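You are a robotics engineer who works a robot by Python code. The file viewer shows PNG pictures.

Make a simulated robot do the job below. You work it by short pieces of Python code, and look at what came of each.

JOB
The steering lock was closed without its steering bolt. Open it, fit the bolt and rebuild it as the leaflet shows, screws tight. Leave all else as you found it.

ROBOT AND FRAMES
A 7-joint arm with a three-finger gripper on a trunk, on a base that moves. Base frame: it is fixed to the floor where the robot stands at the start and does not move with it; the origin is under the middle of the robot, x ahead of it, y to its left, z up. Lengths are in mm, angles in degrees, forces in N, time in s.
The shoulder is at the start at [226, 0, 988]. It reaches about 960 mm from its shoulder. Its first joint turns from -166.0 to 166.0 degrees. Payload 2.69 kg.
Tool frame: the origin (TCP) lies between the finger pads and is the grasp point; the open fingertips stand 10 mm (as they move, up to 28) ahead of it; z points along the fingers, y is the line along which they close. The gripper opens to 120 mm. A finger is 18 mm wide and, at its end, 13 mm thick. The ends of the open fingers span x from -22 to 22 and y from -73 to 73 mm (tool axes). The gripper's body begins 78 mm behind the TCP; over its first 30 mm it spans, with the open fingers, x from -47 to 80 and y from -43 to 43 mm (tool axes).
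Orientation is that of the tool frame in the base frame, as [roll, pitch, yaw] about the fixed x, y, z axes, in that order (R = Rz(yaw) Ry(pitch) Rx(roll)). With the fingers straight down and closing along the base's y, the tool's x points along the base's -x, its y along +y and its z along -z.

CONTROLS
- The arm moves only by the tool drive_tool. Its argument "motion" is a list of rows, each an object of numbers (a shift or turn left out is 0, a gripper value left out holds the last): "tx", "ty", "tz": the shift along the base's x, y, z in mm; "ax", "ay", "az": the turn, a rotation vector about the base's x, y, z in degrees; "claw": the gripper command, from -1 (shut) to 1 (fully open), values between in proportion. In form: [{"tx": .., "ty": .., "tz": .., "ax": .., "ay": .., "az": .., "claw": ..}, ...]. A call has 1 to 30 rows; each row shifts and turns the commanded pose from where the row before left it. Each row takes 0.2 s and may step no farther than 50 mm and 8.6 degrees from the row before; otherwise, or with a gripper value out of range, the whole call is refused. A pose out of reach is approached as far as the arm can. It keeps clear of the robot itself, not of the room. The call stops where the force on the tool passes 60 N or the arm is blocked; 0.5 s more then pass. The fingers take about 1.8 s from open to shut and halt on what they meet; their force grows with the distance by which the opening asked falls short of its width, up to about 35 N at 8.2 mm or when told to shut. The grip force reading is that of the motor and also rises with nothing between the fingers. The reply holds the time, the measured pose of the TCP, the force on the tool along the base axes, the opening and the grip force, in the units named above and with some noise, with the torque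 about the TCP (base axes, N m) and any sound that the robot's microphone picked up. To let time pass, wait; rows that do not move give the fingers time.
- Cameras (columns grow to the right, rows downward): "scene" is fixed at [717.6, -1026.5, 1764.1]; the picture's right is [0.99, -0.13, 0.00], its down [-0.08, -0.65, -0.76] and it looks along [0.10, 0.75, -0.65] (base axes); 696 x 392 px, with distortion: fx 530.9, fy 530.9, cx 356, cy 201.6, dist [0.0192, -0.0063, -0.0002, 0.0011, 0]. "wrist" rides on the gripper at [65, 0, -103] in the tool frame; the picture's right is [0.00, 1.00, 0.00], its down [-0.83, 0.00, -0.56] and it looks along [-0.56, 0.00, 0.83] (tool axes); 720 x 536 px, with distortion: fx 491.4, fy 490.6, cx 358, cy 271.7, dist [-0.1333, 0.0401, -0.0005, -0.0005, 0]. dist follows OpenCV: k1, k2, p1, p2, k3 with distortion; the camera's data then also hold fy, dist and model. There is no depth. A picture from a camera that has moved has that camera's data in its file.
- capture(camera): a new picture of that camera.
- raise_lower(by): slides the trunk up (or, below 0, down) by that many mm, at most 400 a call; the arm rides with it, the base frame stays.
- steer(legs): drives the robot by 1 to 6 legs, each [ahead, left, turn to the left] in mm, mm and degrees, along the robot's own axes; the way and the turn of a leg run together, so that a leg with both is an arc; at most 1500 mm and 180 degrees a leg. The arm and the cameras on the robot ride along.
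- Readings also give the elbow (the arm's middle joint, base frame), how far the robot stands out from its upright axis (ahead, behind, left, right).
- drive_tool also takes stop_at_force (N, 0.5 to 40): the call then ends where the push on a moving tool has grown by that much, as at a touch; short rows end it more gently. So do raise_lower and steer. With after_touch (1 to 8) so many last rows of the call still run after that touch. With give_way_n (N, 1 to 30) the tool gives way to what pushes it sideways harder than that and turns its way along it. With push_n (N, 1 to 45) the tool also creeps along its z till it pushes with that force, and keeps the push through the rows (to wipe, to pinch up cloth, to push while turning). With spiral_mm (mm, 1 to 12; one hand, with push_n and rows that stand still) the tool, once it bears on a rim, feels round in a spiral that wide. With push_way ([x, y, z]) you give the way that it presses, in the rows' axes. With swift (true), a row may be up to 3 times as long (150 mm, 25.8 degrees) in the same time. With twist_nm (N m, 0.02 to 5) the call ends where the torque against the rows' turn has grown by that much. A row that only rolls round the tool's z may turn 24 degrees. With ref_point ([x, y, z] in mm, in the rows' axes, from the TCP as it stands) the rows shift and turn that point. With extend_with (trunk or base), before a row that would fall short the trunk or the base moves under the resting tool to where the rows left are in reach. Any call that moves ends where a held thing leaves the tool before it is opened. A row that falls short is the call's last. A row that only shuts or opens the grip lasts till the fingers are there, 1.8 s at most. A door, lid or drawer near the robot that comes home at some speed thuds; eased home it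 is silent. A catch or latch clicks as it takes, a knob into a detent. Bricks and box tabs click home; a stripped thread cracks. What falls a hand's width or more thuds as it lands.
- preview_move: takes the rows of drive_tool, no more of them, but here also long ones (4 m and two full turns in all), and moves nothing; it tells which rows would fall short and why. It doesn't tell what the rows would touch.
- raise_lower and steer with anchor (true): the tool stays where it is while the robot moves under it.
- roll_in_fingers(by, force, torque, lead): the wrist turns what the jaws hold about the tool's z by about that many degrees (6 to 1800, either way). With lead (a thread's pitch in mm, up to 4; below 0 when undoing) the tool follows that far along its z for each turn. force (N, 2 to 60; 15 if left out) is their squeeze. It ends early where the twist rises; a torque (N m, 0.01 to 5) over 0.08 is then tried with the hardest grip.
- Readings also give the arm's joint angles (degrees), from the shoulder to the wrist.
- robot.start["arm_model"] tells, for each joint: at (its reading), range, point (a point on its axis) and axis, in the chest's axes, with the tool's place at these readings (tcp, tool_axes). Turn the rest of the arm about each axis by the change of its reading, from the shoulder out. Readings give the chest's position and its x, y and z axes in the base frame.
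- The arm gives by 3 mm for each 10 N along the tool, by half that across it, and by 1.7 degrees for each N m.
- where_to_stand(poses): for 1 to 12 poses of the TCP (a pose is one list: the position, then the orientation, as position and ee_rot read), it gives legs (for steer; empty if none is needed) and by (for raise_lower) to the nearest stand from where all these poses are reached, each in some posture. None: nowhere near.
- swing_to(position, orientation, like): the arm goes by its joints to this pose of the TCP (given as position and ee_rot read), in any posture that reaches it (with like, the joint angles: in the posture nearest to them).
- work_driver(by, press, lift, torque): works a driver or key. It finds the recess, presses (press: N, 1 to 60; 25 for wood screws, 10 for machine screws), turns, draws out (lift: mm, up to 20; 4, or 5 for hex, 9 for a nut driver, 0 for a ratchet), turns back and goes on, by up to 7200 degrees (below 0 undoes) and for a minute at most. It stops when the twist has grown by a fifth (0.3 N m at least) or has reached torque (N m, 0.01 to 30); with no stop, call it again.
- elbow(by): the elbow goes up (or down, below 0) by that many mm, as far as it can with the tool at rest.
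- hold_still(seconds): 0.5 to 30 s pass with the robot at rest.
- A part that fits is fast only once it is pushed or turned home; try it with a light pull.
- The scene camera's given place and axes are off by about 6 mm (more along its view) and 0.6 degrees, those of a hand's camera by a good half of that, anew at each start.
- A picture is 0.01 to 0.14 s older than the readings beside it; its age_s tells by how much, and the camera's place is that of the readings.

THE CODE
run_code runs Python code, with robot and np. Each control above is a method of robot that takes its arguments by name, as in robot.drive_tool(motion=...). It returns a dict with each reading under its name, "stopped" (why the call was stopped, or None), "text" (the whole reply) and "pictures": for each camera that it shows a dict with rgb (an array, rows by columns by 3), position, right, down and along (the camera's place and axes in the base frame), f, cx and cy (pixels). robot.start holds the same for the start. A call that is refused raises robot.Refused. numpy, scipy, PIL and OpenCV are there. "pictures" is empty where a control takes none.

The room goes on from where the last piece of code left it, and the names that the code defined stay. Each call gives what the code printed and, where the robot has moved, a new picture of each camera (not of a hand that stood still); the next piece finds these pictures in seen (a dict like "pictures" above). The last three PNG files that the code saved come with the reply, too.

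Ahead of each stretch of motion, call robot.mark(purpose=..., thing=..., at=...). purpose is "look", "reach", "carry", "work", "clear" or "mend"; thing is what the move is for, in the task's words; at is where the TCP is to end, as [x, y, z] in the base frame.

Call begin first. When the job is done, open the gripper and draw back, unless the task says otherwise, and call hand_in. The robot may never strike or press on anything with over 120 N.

Request:
begin()

```text
The code runs in /workdir/runs/start0.
clock: 0.0
position: [397.3, 265.4, 988.7]
ee_rot: [-180.0, 0.1, 180.0]
ft_force: [-0.2, -0.2, -0.4]
ft_torque: [-0.03, -0.01, 0.0]
grip_width: 119.9
grip_force: 0.0
joint angles: [-119.6, 99.1, 53.1, 125.2, -120.8, -113.1, -15.0]
elbow: [76.6, 318.1, 1067.5]
trunk travel left (down, up): [-565.0, 48.0]
robot x, y, heading: [2.7, 1.2, 0.1]
stands out: [444.0, 306.0, 391.0, 306.0]
chest position: [125.6, -1.7, 988.0]
chest axes: [[1.0, 0.0, 0.0], [0.0, 1.0, 0.0], [0.0, 0.0, 1.0]]
at 0 s; pictures: scene, wrist
```

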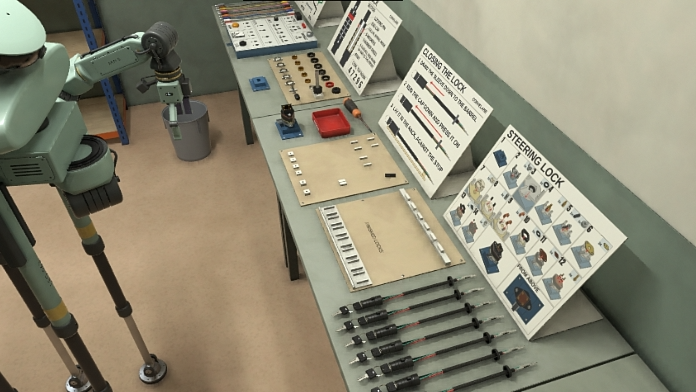

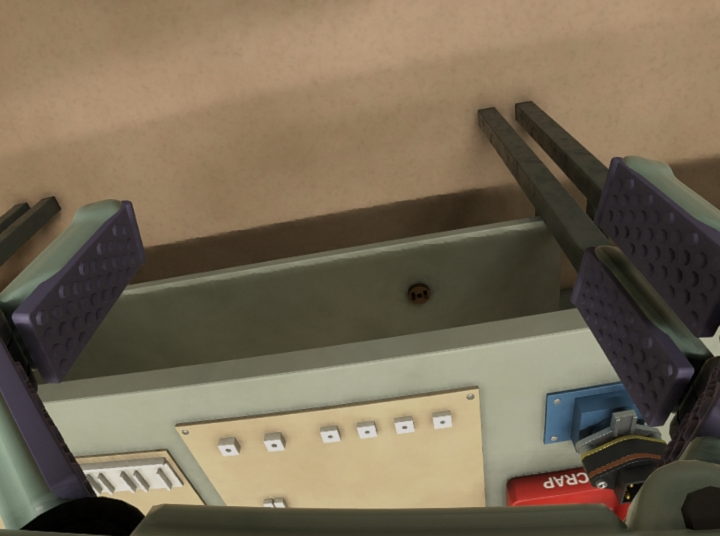

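```python
import numpy as np, cv2
from PIL import Image
print(robot.start.keys())
for k,v in robot.start.items():
    if k!='pictures': print(k, v)
for c,p in robot.start['pictures'].items():
    print(c,{k:(v if k!='rgb' else v.shape) for k,v in p.items()})
im=Image.fromarray(robot.start['pictures']['scene']['rgb'])
im.resize((2088,1176),Image.LANCZOS).save('s.png')
im.crop((430,110,640,350)).resize((1260,1440),Image.LANCZOS).save('s2.png')
im.crop((230,40,430,220)).resize((1400,1260),Image.LANCZOS).save('s3.png')
print([m for m in dir(robot) if not m.startswith('_')])
```

```text
dict_keys(['stopped', 'text', 'clock', 'position', 'ee_rot', 'ft_force', 'ft_torque', 'grip_width', 'grip_force', 'joint angles', 'elbow', 'trunk travel left (down, up)', 'robot x, y, heading', 'stands out', 'chest position', 'chest axes', 'pictures', 'arm_model'])
stopped None
text clock: 0.0
position: [397.3, 265.4, 988.7]
ee_rot: [-180.0, 0.1, 180.0]
ft_force: [-0.2, -0.2, -0.4]
ft_torque: [-0.03, -0.01, 0.0]
grip_width: 119.9
grip_force: 0.0
joint angles: [-119.6, 99.1, 53.1, 125.2, -120.8, -113.1, -15.0]
elbow: [76.6, 318.1, 1067.5]
trunk travel left (down, up): [-565.0, 48.0]
robot x, y, heading: [2.7, 1.2, 0.1]
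stands out: [444.0, 306.0, 391.0, 306.0]
chest position: [125.6, -1.7, 988.0]
chest axes: [[1.0, 0.0, 0.0], [0.0, 1.0, 0.0], [0.0, 0.0, 1.0]]
clock 0.0
position [397.3, 265.4, 988.7]
ee_rot [-180.0, 0.1, 180.0]
ft_force [-0.2, -0.2, -0.4]
ft_torque [-0.03, -0.01, 0.0]
grip_width 119.9
grip_force 0.0
joint angles [-119.6, 99.1, 53.1, 125.2, -120.8, -113.1, -15.0]
elbow [76.6, 318.1, 1067.5]
trunk travel left (down, up) [-565.0, 48.0]
robot x, y, heading [2.7, 1.2, 0.1]
stands out [444.0, 306.0, 391.0, 306.0]
chest position [125.6, -1.7, 988.0]
chest axes [[1.0, 0.0, 0.0], [0.0, 1.0, 0.0], [0.0, 0.0, 1.0]]
arm_model {'at': [-119.63, 99.1, 53.14, 125.16, -120.77, -113.15, -15.02], 'range': [[-164.0, 164.0], [-66.0, 124.0], [-147.0, 147.0], [2.0, 147.0], [-164.0, 164.0], [-115.0, 115.0], [-172.0, 172.0]], 'point': [[100.0, 0.0, 100.0], [100.0, 0.0, 0.0], [47.3, 92.7, 17.1], [-49.6, 320.0, 77.8], [53.7, 323.7, 139.7], [271.1, 265.4, 236.0], [271.1, 265.4, 166.0]], 'axis': [[0.0, 0.0, -1.0], [0.8692, 0.4944, 0.0], [-0.4882, 0.8583, 0.1581], [0.4589, 0.4066, -0.79], [0.888, -0.2383, 0.3932], [-0.2592, -0.9658, -0.0001], [0.0001, 0.0, -1.0]], 'slides': [False, False, False, False, False, False, False], 'tcp': [271.2, 265.4, 0.6], 'tool_axes': [[-1.0, 0.0, -0.0001], [0.0, 1.0, 0.0], [0.0001, 0.0, -1.0]]}
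scene {'position': array([  717.6, -1026.5,  1764.1]), 'right': array([ 0.9921, -0.1252,  0.    ]), 'down': array([-0.0816, -0.646 , -0.7589]), 'along': array([ 0.0951,  0.753 , -0.6512]), 'f': 530.9, 'cx': 356.0, 'cy': 201.6, 'fy': 530.9, 'dist': array([ 0.0192, -0.0063, -0.0002,  0.0011,  0.    ]), 'model': 'radial', 'age_s': 0.073, 'rgb': (392, 696, 3)}
wrist {'position': array([ 332.1,  265.7, 1091.8]), 'right': array([-0.0048,  1.    , -0.0011]), 'down': array([0.8312, 0.0046, 0.5559]), 'along': array([ 0.5559,  0.0018, -0.8312]), 'f': 491.4, 'cx': 358.0, 'cy': 271.7, 'fy': 490.6, 'dist': array([-0.1333,  0.0401, -0.0005, -0.0005,  0.    ]), 'model': 'radial', 'age_s': 0.04, 'rgb': (536, 720, 3)}
['Refused', 'start']
at 0 s; pictures: s2.png, s3.png
```

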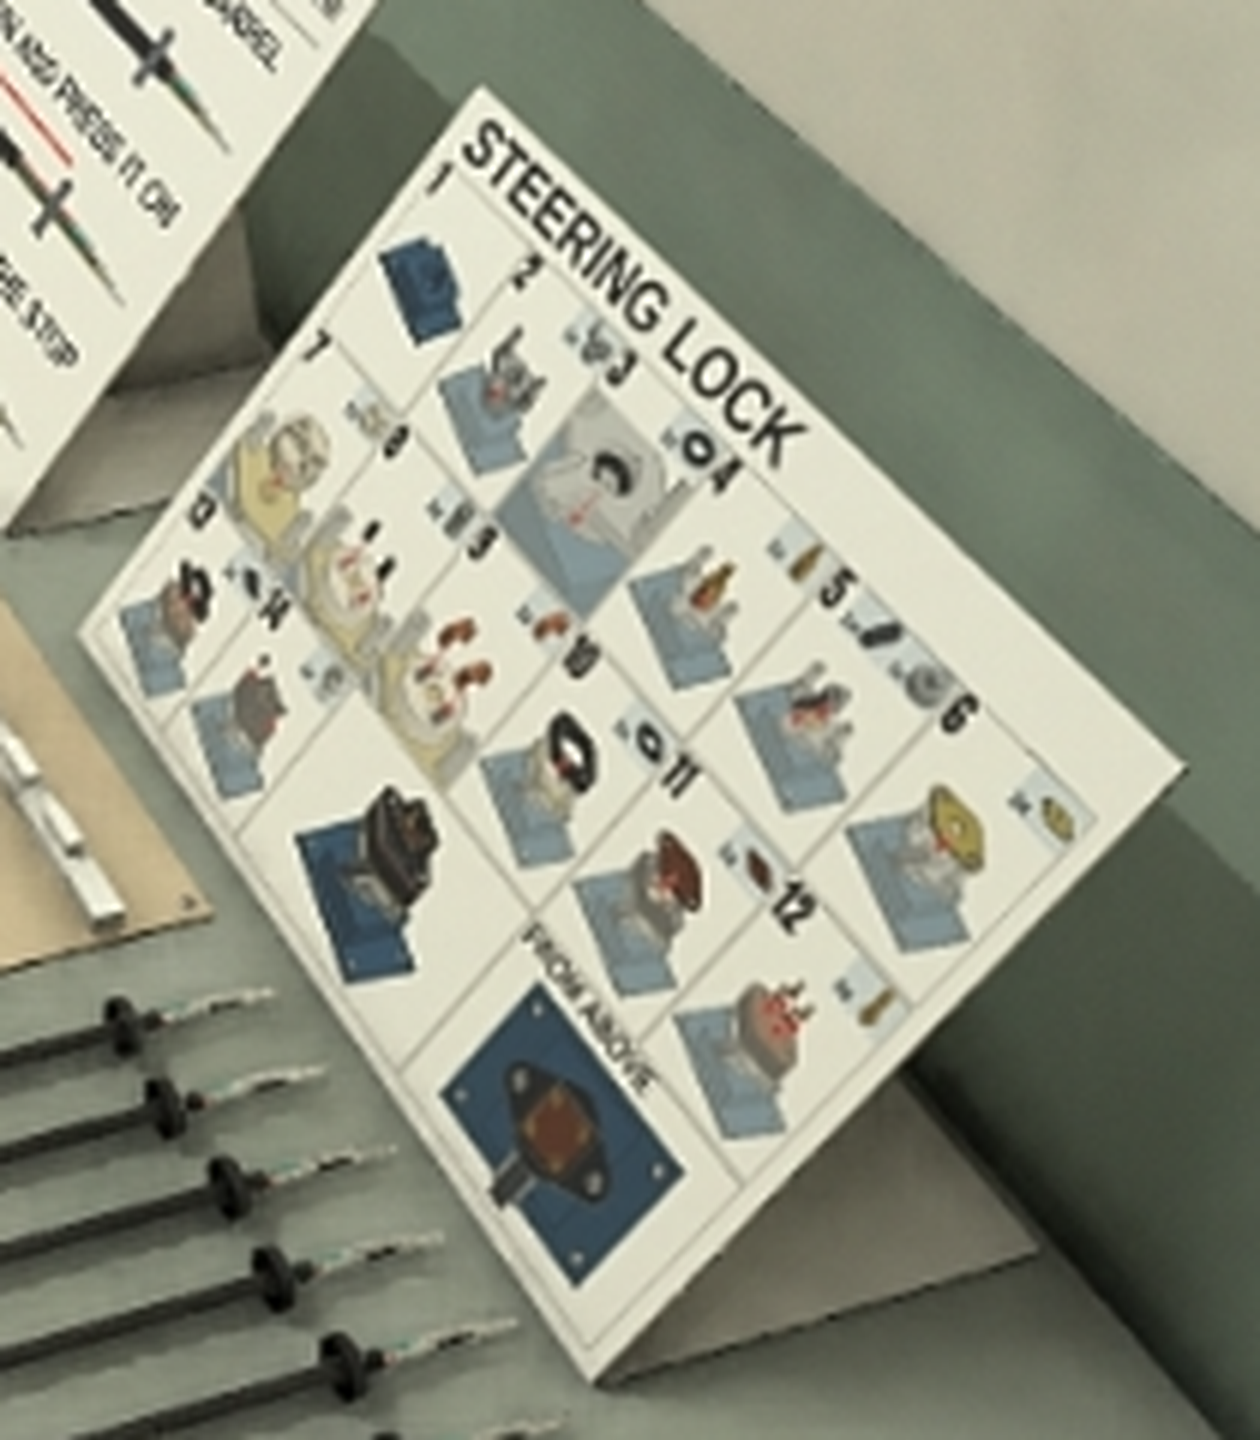

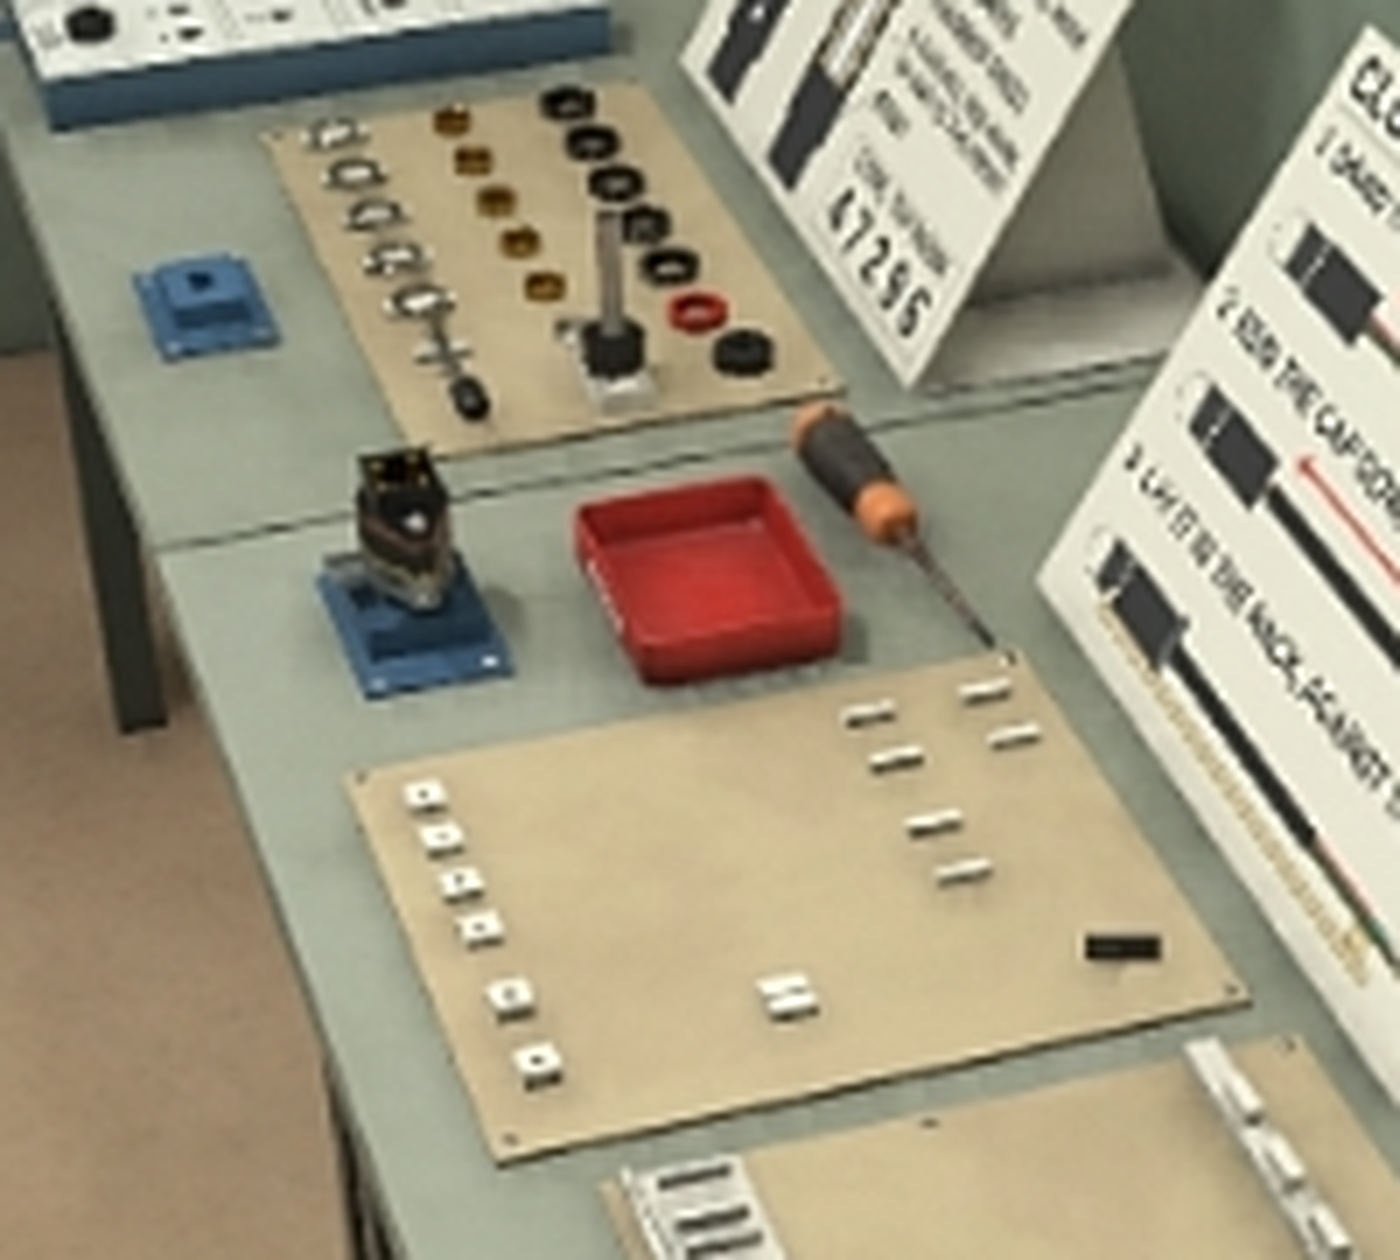

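```python
from scipy.spatial.transform import Rotation as Rot
def Kof(p): return np.array([[p['f'],0,p['cx']],[0,p.get('fy',p['f']),p['cy']],[0,0,1.]])
def Rof(p):
    M=np.array([p['right'],p['down'],p['along']],float).T
    U,_,Vt=np.linalg.svd(M); return U@Vt
def ray(p,uv):
    n=cv2.undistortPointsIter(np.array([[uv]],float),Kof(p),np.array(p['dist'],float),None,None,(cv2.TERM_CRITERIA_COUNT|cv2.TERM_CRITERIA_EPS,50,1e-9))[0,0]
    d=Rof(p)@np.array([n[0],n[1],1.]); return np.array(p['position'],float), d/np.linalg.norm(d)
def onz(p,uv,z):
    o,d=ray(p,uv); return o+d*(z-o[2])/d[2]
def proj(p,X):
    X=np.atleast_2d(np.array(X,float)); c=(X-np.array(p['position']))@Rof(p)
    uv,_=cv2.projectPoints(c,np.zeros(3),np.zeros(3),Kof(p),np.array(p['dist'],float)); return uv[:,0]
def tri(obs):
    A=np.zeros((3,3));b=np.zeros(3);rs=[]
    for p,uv in obs:
        o,d=ray(p,uv);M=np.eye(3)-np.outer(d,d);A+=M;b+=M@o;rs.append((o,M))
    X=np.linalg.solve(A,b); return X,[round(float(np.linalg.norm(M@(X-o))),2) for o,M in rs]
np.set_printoptions(precision=2,suppress=True,linewidth=150)
S0=robot.start['pictures']['scene'];W0=robot.start['pictures']['wrist']
c3=lambda x,y:(230+x/7-0.5,40+y/7-0.5)
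for a,b in [((362,776),(471,397)),((510,1140),(185,432)),((424,793),(443,420)),((538,1060),(229,446)),((378,685),(553,438))]:
    print(tri([(S0,c3(*a)),(W0,b)]))
Image.fromarray(W0['rgb']).crop((360,336,720,536)).resize((1440,800),Image.LANCZOS).save('w.png')
```

```text
(array([656.89, 364.9 , 800.38]), [1.6, 1.6])
(array([710.05, 103.13, 801.04]), [0.46, 0.46])
(array([684.04, 342.97, 803.69]), [1.22, 1.22])
(array([723.45, 144.82, 806.2 ]), [0.09, 0.09])
(array([670.37, 426.33, 822.55]), [14.63, 14.63])
at 0 s; pictures: w.png
```

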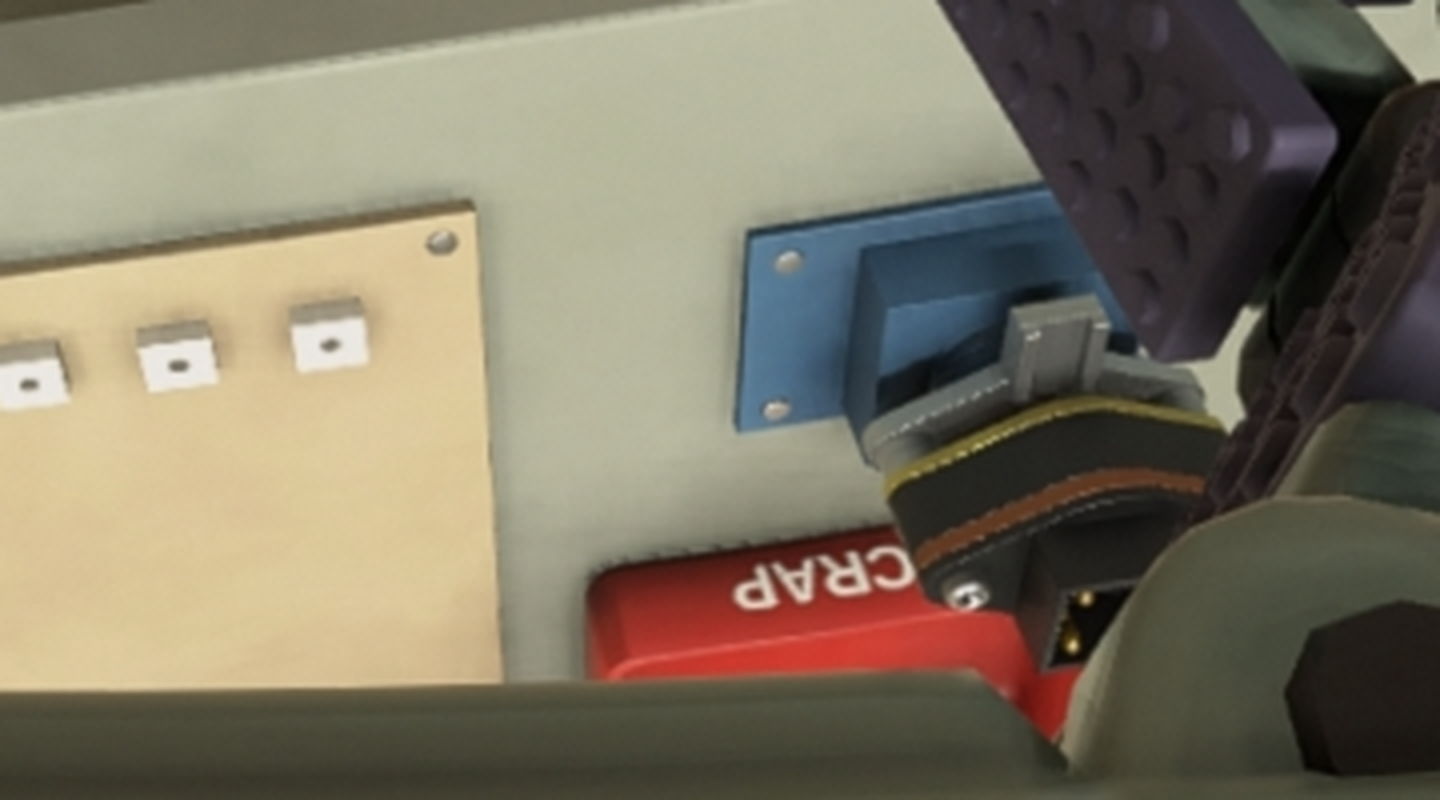

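```python
c2=lambda x,y:(430+x/6-0.5,110+y/6-0.5)
BL=onz(S0,c2(78,632),797);BR=onz(S0,c2(594,1382),797)
print(BL,BR,np.linalg.norm(BL-BR))
e=(BL-BR)/np.linalg.norm(BL-BR)
for B,uv in((BL,c2(482,87)),(BR,c2(1187,768))):
    o,d=ray(S0,uv); t=((B-o)@e)/(d@e); T=o+t*d; print(T,T-B,np.linalg.norm(T-B))
for n,uv,z in [('lock top',c3(398,468),880),('fix1',c3(378,685),800),('fix2',c3(490,661),800),('bolt',c3(1123,948),805),('driver butt',c3(815,420),810),('driver neck',c3(897,530),810),('driver tip',c3(997,650),802),('tray',c3(710,590),800),('r1',c3(870,712),805),('r2',c3(897,758),805),('r3',c3(935,822),805),('r4',c3(963,868),805),('r5',c3(986,690),805),('r6',c3(1015,735),805),('r7',c3(788,995),805),('bc1',c3(1008,657),800),('bc2',c3(1230,990),800)]:
    print(n,onz(S0,uv,z))
```

```text
[1084.92    7.58  797.  ] [1167.9 -405.2  797. ] 421.04353451982496
[1233.99   37.55 1054.85] [149.07  29.96 257.85] 299.34086057124097
[1315.81 -375.47 1056.26] [147.91  29.73 259.26] 299.95858816221823
lock top [682.54 492.77 880.  ]
fix1 [664.95 435.43 800.  ]
fix2 [717.38 449.06 800.  ]
bolt [971.88 189.73 805.  ]
driver butt [891.09 634.06 810.  ]
driver neck [918.93 523.99 810.  ]
driver tip [953.54 425.51 802.  ]
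tray [824.99 497.43 800.  ]
r1 [887.7  377.59 805.  ]
r2 [895.28 339.76 805.  ]
r3 [905.6  289.12 805.  ]
r4 [913.03 254.05 805.  ]
r5 [942.86 388.65 805.  ]
r6 [950.61 351.03 805.  ]
r7 [828.65 175.82 805.  ]
bc1 [958.26 422.01 800.  ]
bc2 [1012.51  162.28  800.  ]
at 0 s; pictures: none, as the robot has not moved
```

```python
def Rm(e): return Rot.from_euler('xyz',e,degrees=True).as_matrix()
def Eu(R): return Rot.from_matrix(R).as_euler('xyz',degrees=True)
print(onz(S0,(253,121),797),onz(S0,(318,307),797),onz(S0,(347,390),797), onz(W0,(50,384),797),onz(W0,(570,310),797))
A=np.radians(11.4); U=np.array([np.cos(A),np.sin(A),0]); V=np.array([-np.sin(A),np.cos(A),0]); Z=np.array([0,0,1.])
CAMP=np.array([65,0,-103.]); CAMR=np.array([[0,1,0],[-0.83,0,-0.56],[-0.56,0,0.83]]).T
def Rz(a): return Rot.from_euler('z',a,degrees=True).as_matrix()
def Rdown(yaw,tilt=0):
    # fingers down, camera on the robot's side at yaw 0; tilt>0: fingers lean away from camera side
    return Rz(yaw)@Rot.from_euler('y',-tilt,degrees=True).as_matrix()@np.diag([-1,1,-1.])
LC=np.array([1200.,-184,927]); LN=-U*0.866+Z*0.5
R=Rdown(11.4,26)
cam=LC+LN*240
P=cam-R@CAMP
print(P,Eu(R),R@CAMR[:,2])
poses=[list(P)+list(Eu(R)),[683,493,880]+list(Eu(Rdown(11.4))),[972,190,810]+list(Eu(Rdown(11.4))),[905,580,815]+list(Eu(Rdown(11.4))),[683,493,1100]+list(Eu(Rdown(11.4)))]
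poses=[[float(x) for x in p] for p in poses]
print(robot.where_to_stand(poses=poses))
print(robot.where_to_stand(poses=poses[1:]))
am=robot.start['arm_model']
pts=np.array(am['point']);print(np.linalg.norm(pts[3]-pts[1]),np.linalg.norm(pts[5]-pts[3]),np.linalg.norm(pts[5]-np.array(am['tcp'])))
Image.fromarray(S0['rgb']).crop((0,0,260,392)).resize((1040,1568),Image.LANCZOS).save('s2.png')
```

```text
[564.3  552.58 797.  ] [ 727.08 -262.06  797.  ] [ 769.38 -473.2   797.  ] [654.61 -14.42 797.  ] [564.5  432.42 797.  ]
[1097.79 -204.61  982.92] [-180.    26.  -168.6] [ 0.85  0.17 -0.5 ]
{'stopped': None, 'text': 'legs: [[375.0, 150.0, 0.0]]\nby: 0.0', 'legs': [[375.0, 150.0, 0.0]], 'by': 0.0, 'pictures': {}}
{'stopped': None, 'text': 'legs: [[225.0, 225.0, 0.0]]\nby: 0.0', 'legs': [[225.0, 225.0, 0.0]], 'by': 0.0, 'pictures': {}}
361.7084461275407 361.74146845502804 235.40002124044085
at 0 s; pictures: scene, wrist, s2.png
```

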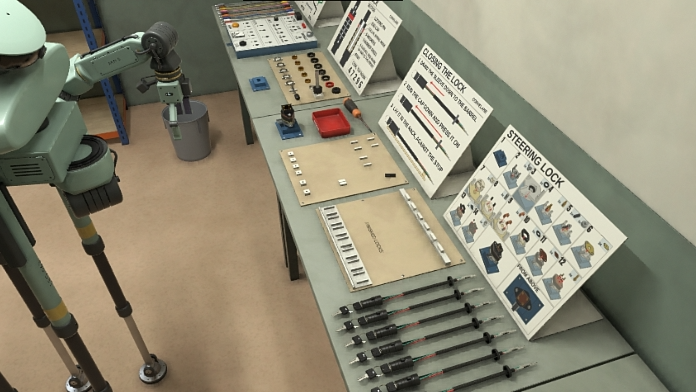

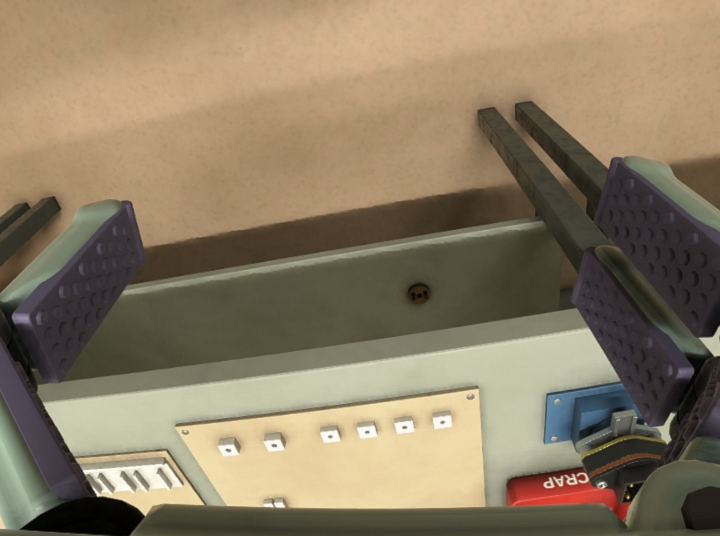

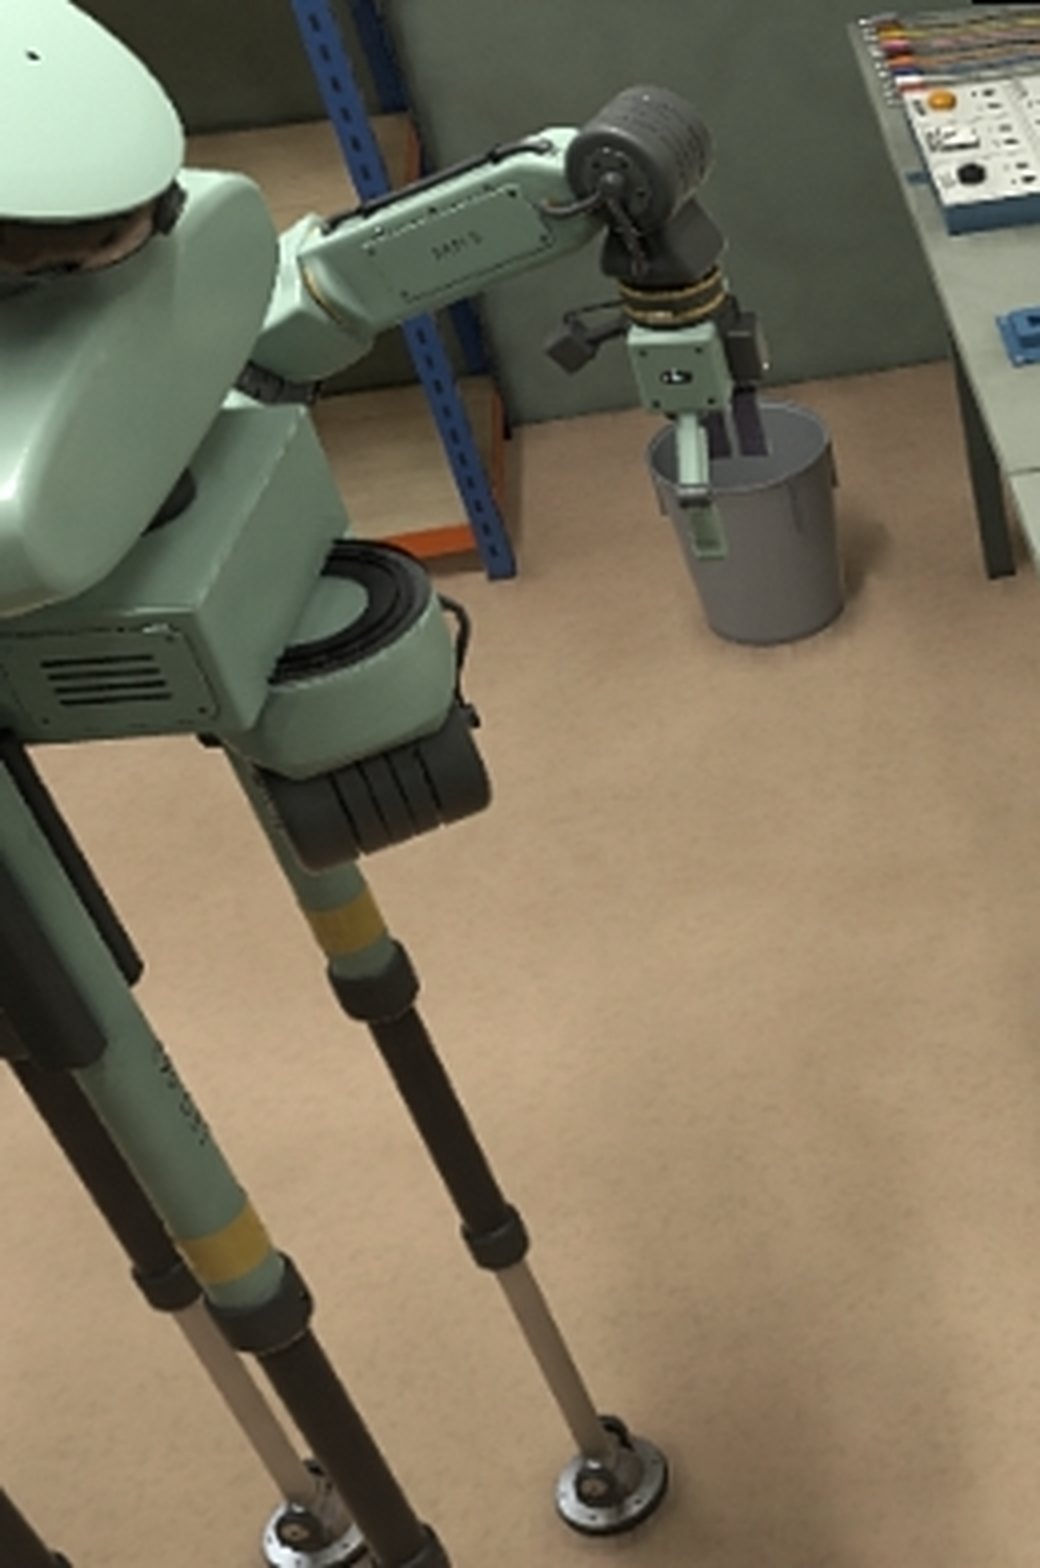

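```python
from scipy.optimize import least_squares
AP=np.array(am['point']);AX=np.array(am['axis']);AX/=np.linalg.norm(AX,axis=1)[:,None];Q0=np.array(am['at']);QR=np.array(am['range'])
T0=np.array(am['tcp']);RT0=np.array(am['tool_axes']).T
def fk(q,chest,head):
    R=np.eye(3);t=np.zeros(3);pts=[]
    for i in range(7):
        pts.append(R@AP[i]+t)
        Ri=Rot.from_rotvec(AX[i]*np.radians(q[i]-Q0[i])).as_matrix()
        t=t+R@(AP[i]-Ri@AP[i]);R=R@Ri
    H=Rz(head)
    return H@(R@T0+t)+chest,H@R@RT0,[H@p+chest for p in pts]
def ik(P,R,chest,head,q0,w=0.02):
    def f(q):
        p,r,_=fk(q,chest,head)
        return np.r_[p-P,Rot.from_matrix(r@R.T).as_rotvec()*300,w*(q-q0)]
    s=least_squares(f,np.clip(q0,QR[:,0]+.1,QR[:,1]-.1),bounds=(QR[:,0],QR[:,1]))
    return s.x,np.linalg.norm(s.fun[:6])
def B(u,v,z): return U*u+V*v+Z*z
def toB(P): P=np.array(P,float); return np.array([P@U,P@V,P[2]])
def chest_at(u,v,z=988): return B(u+123,v,z)
print(fk(Q0,np.array([125.6,-1.7,988]),0)[2])
ch=chest_at(230,100,1020)
rng=np.random.default_rng(0)
for name,P,R in [('lock',B(767,348,880),Rdown(11.4)),('lockdrv',B(767,348,1070),Rdown(11.4)),('hold',B(740,10,810),Rdown(11.4)),('hold',B(740,50,1000),Rdown(11.4)),('bolt',B(990,-6,810),Rdown(11.4)),('drv',B(1000,400,810),Rdown(11.4))]:
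    q,e=ik(P,R,ch,11.4,Q0); print(name,q,round(e,1),toB(fk(q,ch,11.4)[2][3]))
    sols=[]
    for k in range(6):
        q,e=ik(P,R,ch,11.4,rng.uniform(QR[:,0],QR[:,1])*0.7,0.002)
        if e<1: print('    ',q,toB(fk(q,ch,11.4)[2][3]))
```

```text
[array([ 225.6,   -1.7, 1088. ]), array([225.6,  -1.7, 988. ]), array([ 172.9,   91. , 1005.1]), array([  76. ,  318.3, 1065.8]), array([ 179.3,  322. , 1127.7]), array([ 396.7,  263.7, 1224. ]), array([ 396.7,  263.7, 1154. ])]
lock [ -98.92   92.13   75.83  121.9   -99.42 -100.84  -24.15] 0.0 [ 431.01  460.37 1041.99]
     [-102.17  113.65   87.35  121.9  -111.63  -79.87  -18.36] [ 418.03  429.12 1165.9 ]
     [ -97.93   88.49   73.74  121.9   -97.45 -104.57  -24.71] [ 436.81  461.35 1020.37]
lockdrv [ -96.42  110.27   60.21  105.62 -119.42 -110.83  -20.17] 0.0 [ 446.27  432.98 1161.12]
     [ 17.23 106.24 -57.42 105.61 -63.22 115.   -80.8 ] [ 786.84   27.49 1138.85]
     [ 27.19 124.   -68.43 105.61 -51.18  98.22 -92.01] [ 726.98   -3.97 1232.02]
     [ -93.85  106.23   57.43  105.62 -116.78 -115.    -22.58] [ 459.76  441.57 1138.81]
     [  22.51  114.92  -63.18  105.6   122.51 -106.3    93.91] [ 760.44    6.58 1186.09]
     [  20.15  110.85  -60.59  105.6   119.79 -110.26   96.43] [ 773.62   15.01 1164.26]
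hold [-53.38  89.21  84.63 141.89 -93.75 -93.93 -88.6 ] 0.0 [ 695.87  368.04 1018.37]
hold [ -73.09  124.     61.24  131.1  -133.25  -86.16  -65.45] 0.0 [ 566.56  367.5  1235.36]
     [  74.55   97.02  -52.98  131.09  121.45 -111.72   65.07] [ 574.55 -234.41 1085.03]
     [ -54.58   96.75   52.85  131.1  -121.38 -112.01  -85.04] [ 681.6   373.04 1083.43]
     [ -52.43   93.99   51.46  131.1  -120.58 -115.    -87.  ] [ 692.86  366.64 1066.95]
     [  72.2    93.99  -51.47  131.09  120.56 -115.     67.22] [ 588.53 -232.05 1066.94]
     [ -68.44  116.88   59.88  131.1  -129.45  -92.29  -70.85] [ 596.38  379.99 1198.55]
bolt [-35.01  88.37  84.78  92.74 -88.61 -95.3  -57.59] 0.0 [ 767.93  277.78 1012.98]
     [  51.88   68.99  -64.21   92.72   68.03 -115.     31.05] [ 688.75 -149.14  905.19]
     [-35.26  93.87  90.01  92.73  86.13  89.81 122.54] [ 766.61  278.58 1044.29]
     [-35.26  93.62  89.79  92.74 -93.62 -90.04 -57.49] [ 766.69  278.63 1042.87]
     [-34.49  84.29  80.82  92.74 -84.66 -99.4  -57.35] [768.39 274.51 989.8 ]
     [ -34.17   82.49   79.04   92.74  -82.88 -101.22  -57.15] [768.44 272.33 979.61]
drv [-64.54  88.98  84.63  71.89 -87.35 -94.79  -7.2 ] 0.0 [ 639.43  409.95 1016.91]
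     [-63.8   84.22  77.93  71.89 -80.63 -99.59  -6.69] [642.35 406.83 991.09]
     [  -0.75   69.1   -53.05   71.87   55.47 -115.     57.69] [796.46 132.64 911.36]
     [ -56.75   69.1    53.08   71.89  -55.49 -115.     -0.21] [665.09 372.12 911.37]
     [  7.16  95.01 -92.94  71.87  95.67 -88.77  64.52] [ 813.35   90.13 1049.62]
at 0 s; pictures: none, as the robot has not moved
```

```python
import pickle,os
LOG={}
last=robot.start
def show(r,keys=('clock','position','ee_rot','ft_force','ft_torque','grip_width','grip_force','joint angles','stopped')):
    print('B',toB(r['position']),' | '.join(f"{k}: {r.get(k)}" for k in keys))
    extra=[l for l in r['text'].split('\n') if l.split(':')[0] not in ('clock','position','ee_rot','ft_force','ft_torque','grip_width','grip_force','joint angles','elbow','trunk travel left (down, up)','robot x, y, heading','stands out','chest position','chest axes')]
    if extra: print('   ',extra)
def mark(purpose,thing,at): robot.mark(purpose=purpose,thing=thing,at=[float(x) for x in at])
def steer_to(u,v,head=11.4,**kw):
    global last
    x,y,h=last['robot x, y, heading']; d=B(u,v,0)-np.array([x,y,0]); th=head-h
    l=Rz(-(h+th/2))@d/np.sinc(np.radians(th)/2/np.pi)
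    last=robot.steer(legs=[[float(l[0]),float(l[1]),float(th)]],**kw); show(last); print(last['robot x, y, heading'],last['chest position']); return last
print(toB(onz(W0,(48,205),0)),toB(onz(W0,(487,112),0)))
mark('look','leaflet',B(290+395,-130+264,989))
steer_to(290,-130)
```

```text
[ 738.04 -690.73    0.  ] [727.55 419.07   0.  ]
B [685.88 136.83 988.3 ] clock: 2.4 | position: [645.3, 269.7, 988.3] | ee_rot: [179.9, 0.0, -168.5] | ft_force: [-1.1, 0.5, 0.7] | ft_torque: [-0.03, 0.04, 0.01] | grip_width: 119.9 | grip_force: 0.1 | joint angles: [-119.6, 99.1, 53.1, 125.2, -120.8, -113.1, -15.0] | stopped: None
[309.5, -67.7, 11.3] [431.8, -45.2, 988.0]
at 2 s; pictures: scene, wrist
```

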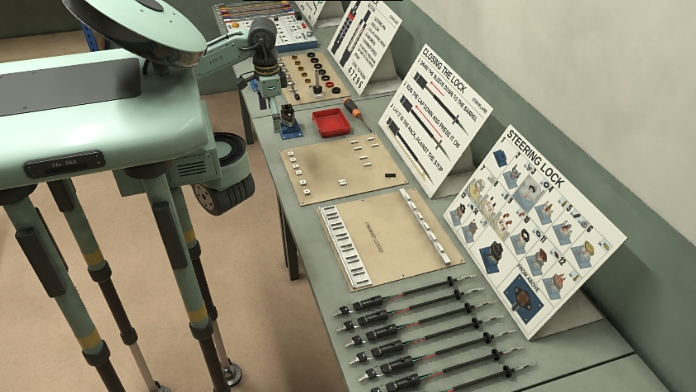

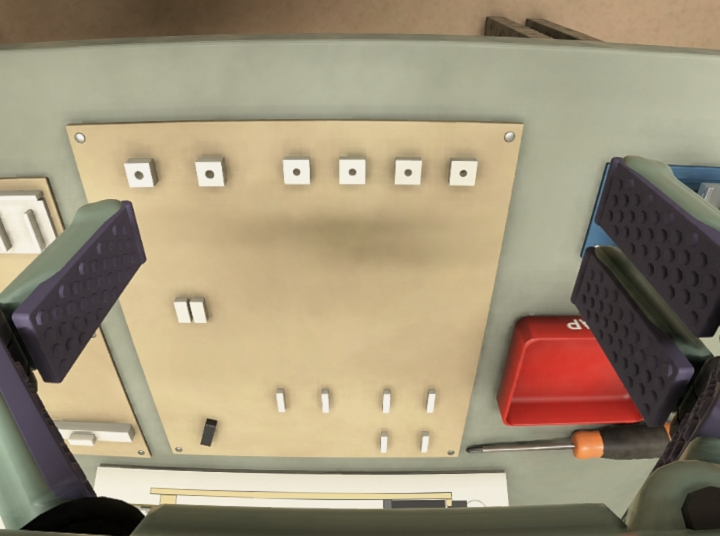

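```python
from scipy.spatial.transform import Slerp
PICS={'w1':seen['wrist'],'s1':seen['scene']}
def cur(): return np.array(last['position'],float),Rm(last['ee_rot'])
def claw(w): return float(np.clip(w/60.-1,-1,1))
def plan(wps,step=45,astep=8,start=None,w=None,w0=None,ease=True,blend=0):
    # wps: list of (P,R); rows along the polyline, corners rounded, eased ends
    P0,R0=start if start is not None else cur()
    Ps=[P0];Rs=[R0]
    for P,R in wps: Ps.append(np.array(P,float));Rs.append(Rs[-1] if R is None else R)
    L=[0]
    for i in range(1,len(Ps)):
        L.append(L[-1]+max(np.linalg.norm(Ps[i]-Ps[i-1])/step,np.degrees(Rot.from_matrix(Rs[i]@Rs[i-1].T).magnitude())/astep,1e-4))
    L=np.array(L);Ps=np.array(Ps);sl=Slerp(L,Rot.from_matrix(np.array(Rs)))
    n=max(1,int(np.ceil(L[-1]+(1 if ease and L[-1]>1.5 else 0)-1e-6)))
    wt=np.ones(n)
    if ease and n>2: wt[0]=wt[-1]=0.5
    s=np.minimum(np.cumsum(wt)/wt.sum()*L[-1],L[-1])
    pos=lambda x:np.array([np.interp(x,L,Ps[:,k]) for k in range(3)])
    rows=[];pp,pr=P0,R0
    for i,x in enumerate(s):
        b=min(blend,x,L[-1]-x)
        p=np.mean([pos(x+d) for d in np.linspace(-b,b,7)],axis=0);r=sl(x).as_matrix()
        d=p-pp;a=np.degrees(Rot.from_matrix(r@pr.T).as_rotvec())
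        row=dict(tx=float(d[0]),ty=float(d[1]),tz=float(d[2]),ax=float(a[0]),ay=float(a[1]),az=float(a[2]))
        if w is not None: row['claw']=claw(w)
        rows.append(row);pp,pr=p,r
    return rows
def run(rows,quiet=False,**kw):
    global last
    for i in range(0,len(rows),30):
        last=robot.drive_tool(motion=rows[i:i+30],**kw)
        if last['stopped']: break
    if not quiet: show(last)
    return last
def prev(rows):
    r=robot.preview_move(motion=rows[:30]); print(len(rows),r['text']); return r
def cap(name=None,cam='wrist'):
    p=robot.capture(camera=cam)['pictures'][cam]
    if name: PICS[name]=p
    return p
def capavg(name=None,n=4,cam='wrist'):
    ps=[cap(None,cam) for i in range(n)]
    p=dict(ps[-1]);p['rgb']=np.mean([q['rgb'] for q in ps],axis=0).round().astype(np.uint8)
    for k in('position','right','down','along'): p[k]=np.mean([q[k] for q in ps],axis=0)
    if name: PICS[name]=p
    return p
Rl=Rdown(11.4,26)
P=LC+LN*335-Rl@CAMP
print(toB(P))
rows=plan([(P,Rl)]);prev(rows)
```

```text
[ 953.42 -417.56 1030.42]
15 every row is in reach
at 2 s; pictures: scene, wrist
```

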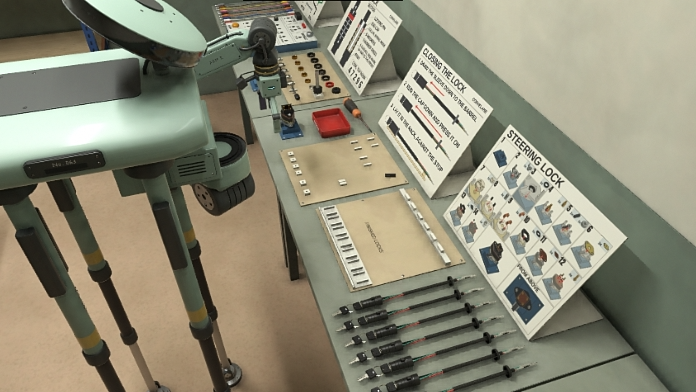

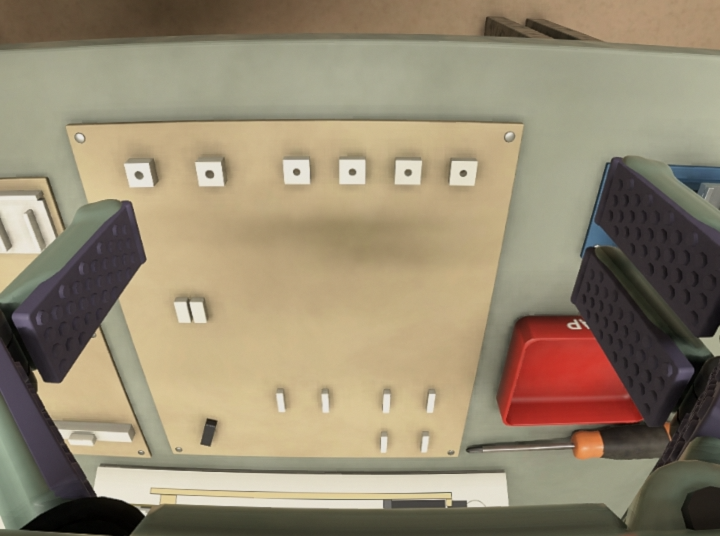

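```python
capavg('w1')
LUP=U*0.5+Z*0.866
P=LC+V*100+LUP*5+LN*235-Rl@CAMP
mark('look','leaflet',P)
run(plan([(P,Rl)]))
p=capavg('L1',6)
Image.fromarray(p['rgb']).rotate(180).resize((1800,1340),Image.LANCZOS).save('w.png')
```

```text
B [1041.25 -319.72  985.1 ] clock: 5.6 | position: [1083.9, -107.6, 985.1] | ee_rot: [-180.0, 25.9, -168.4] | ft_force: [0.0, -0.3, -0.1] | ft_torque: [0.0, 0.02, -0.01] | grip_width: 119.9 | grip_force: 0.0 | joint angles: [-30.4, 108.7, 73.7, 101.6, -86.8, -94.3, -72.7] | stopped: None
    ["joints allow a turn about the tool's z of: [240.0, -100.0]"]
at 6 s; pictures: scene, wrist, w.png
```

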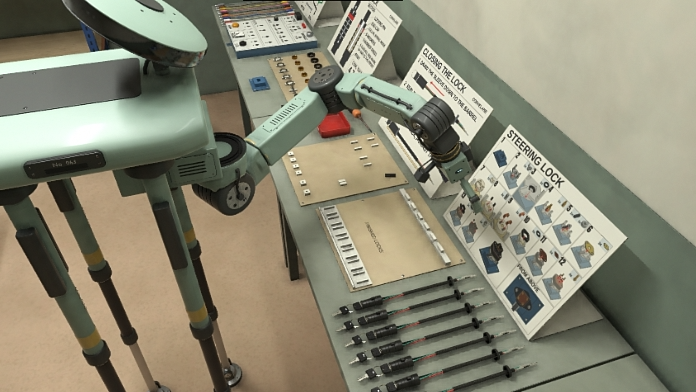

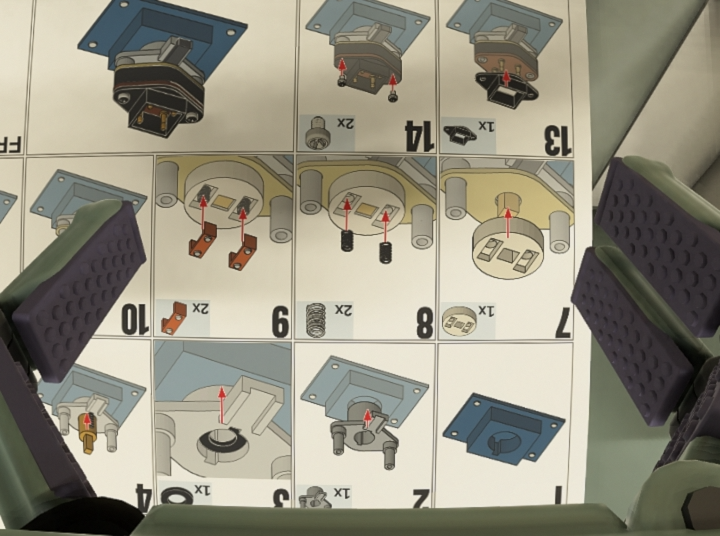

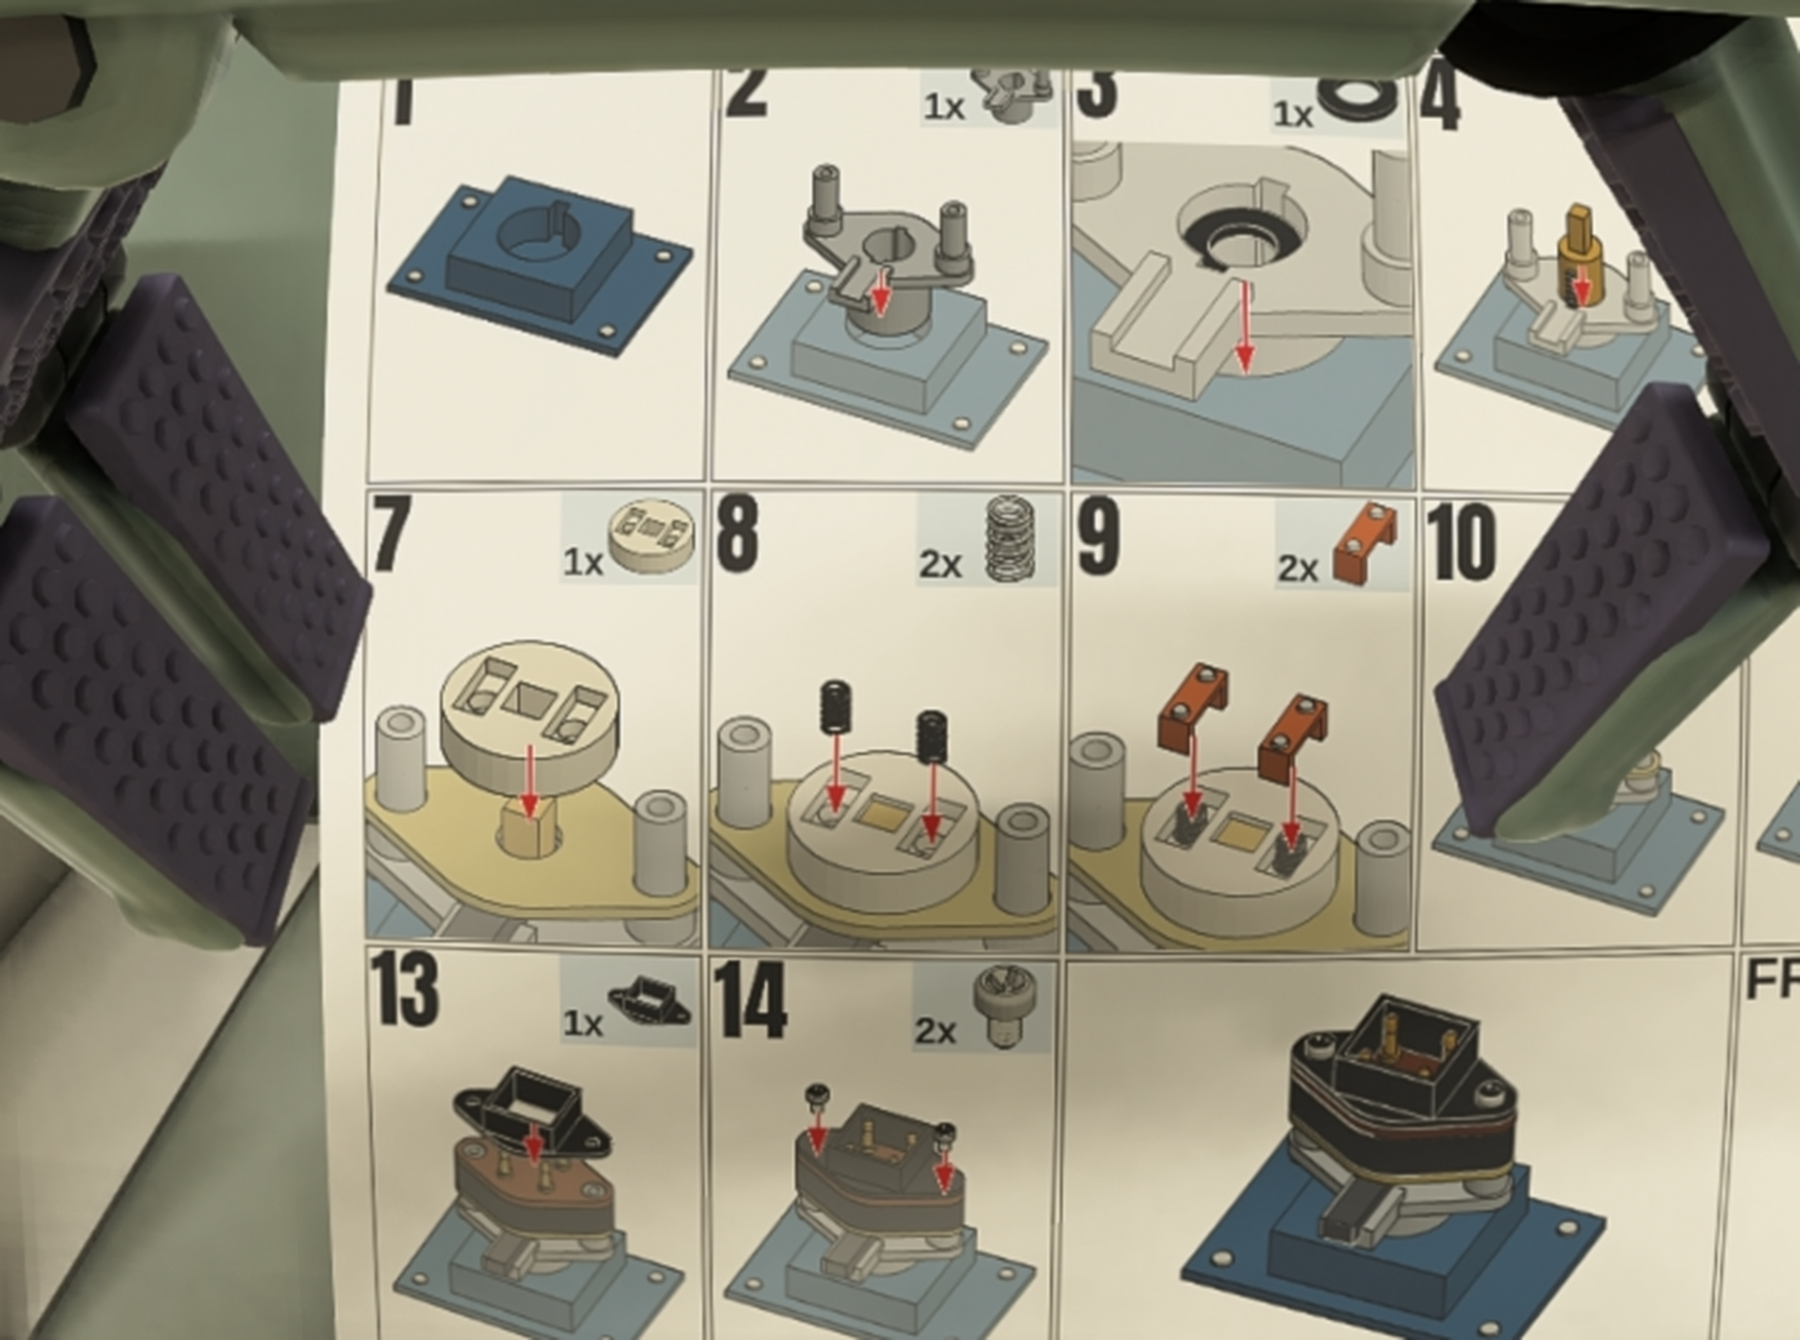

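```python
P=LC-V*100+LUP*18+LN*225-Rl@CAMP
rows=plan([(P,Rl)]);r=prev(rows)
if 'every row' in r['text']:
    mark('look','leaflet',P)
    run(rows)
    p=capavg('L2',6)
    Image.fromarray(p['rgb']).rotate(180).resize((1800,1340),Image.LANCZOS).save('w.png')
```

```text
6 every row is in reach
B [1058.87 -515.16  991.  ] clock: 7.2 | position: [1139.8, -295.7, 991.0] | ee_rot: [179.8, 26.1, -168.8] | ft_force: [-0.4, -0.3, -0.5] | ft_torque: [0.05, 0.01, -0.01] | grip_width: 119.9 | grip_force: 0.0 | joint angles: [2.6, 110.7, 84.1, 72.3, -82.7, -95.1, -73.9] | stopped: None
    ["joints allow a turn about the tool's z of: [240.0, -100.0]"]
at 7 s; pictures: scene, wrist, w.png
```

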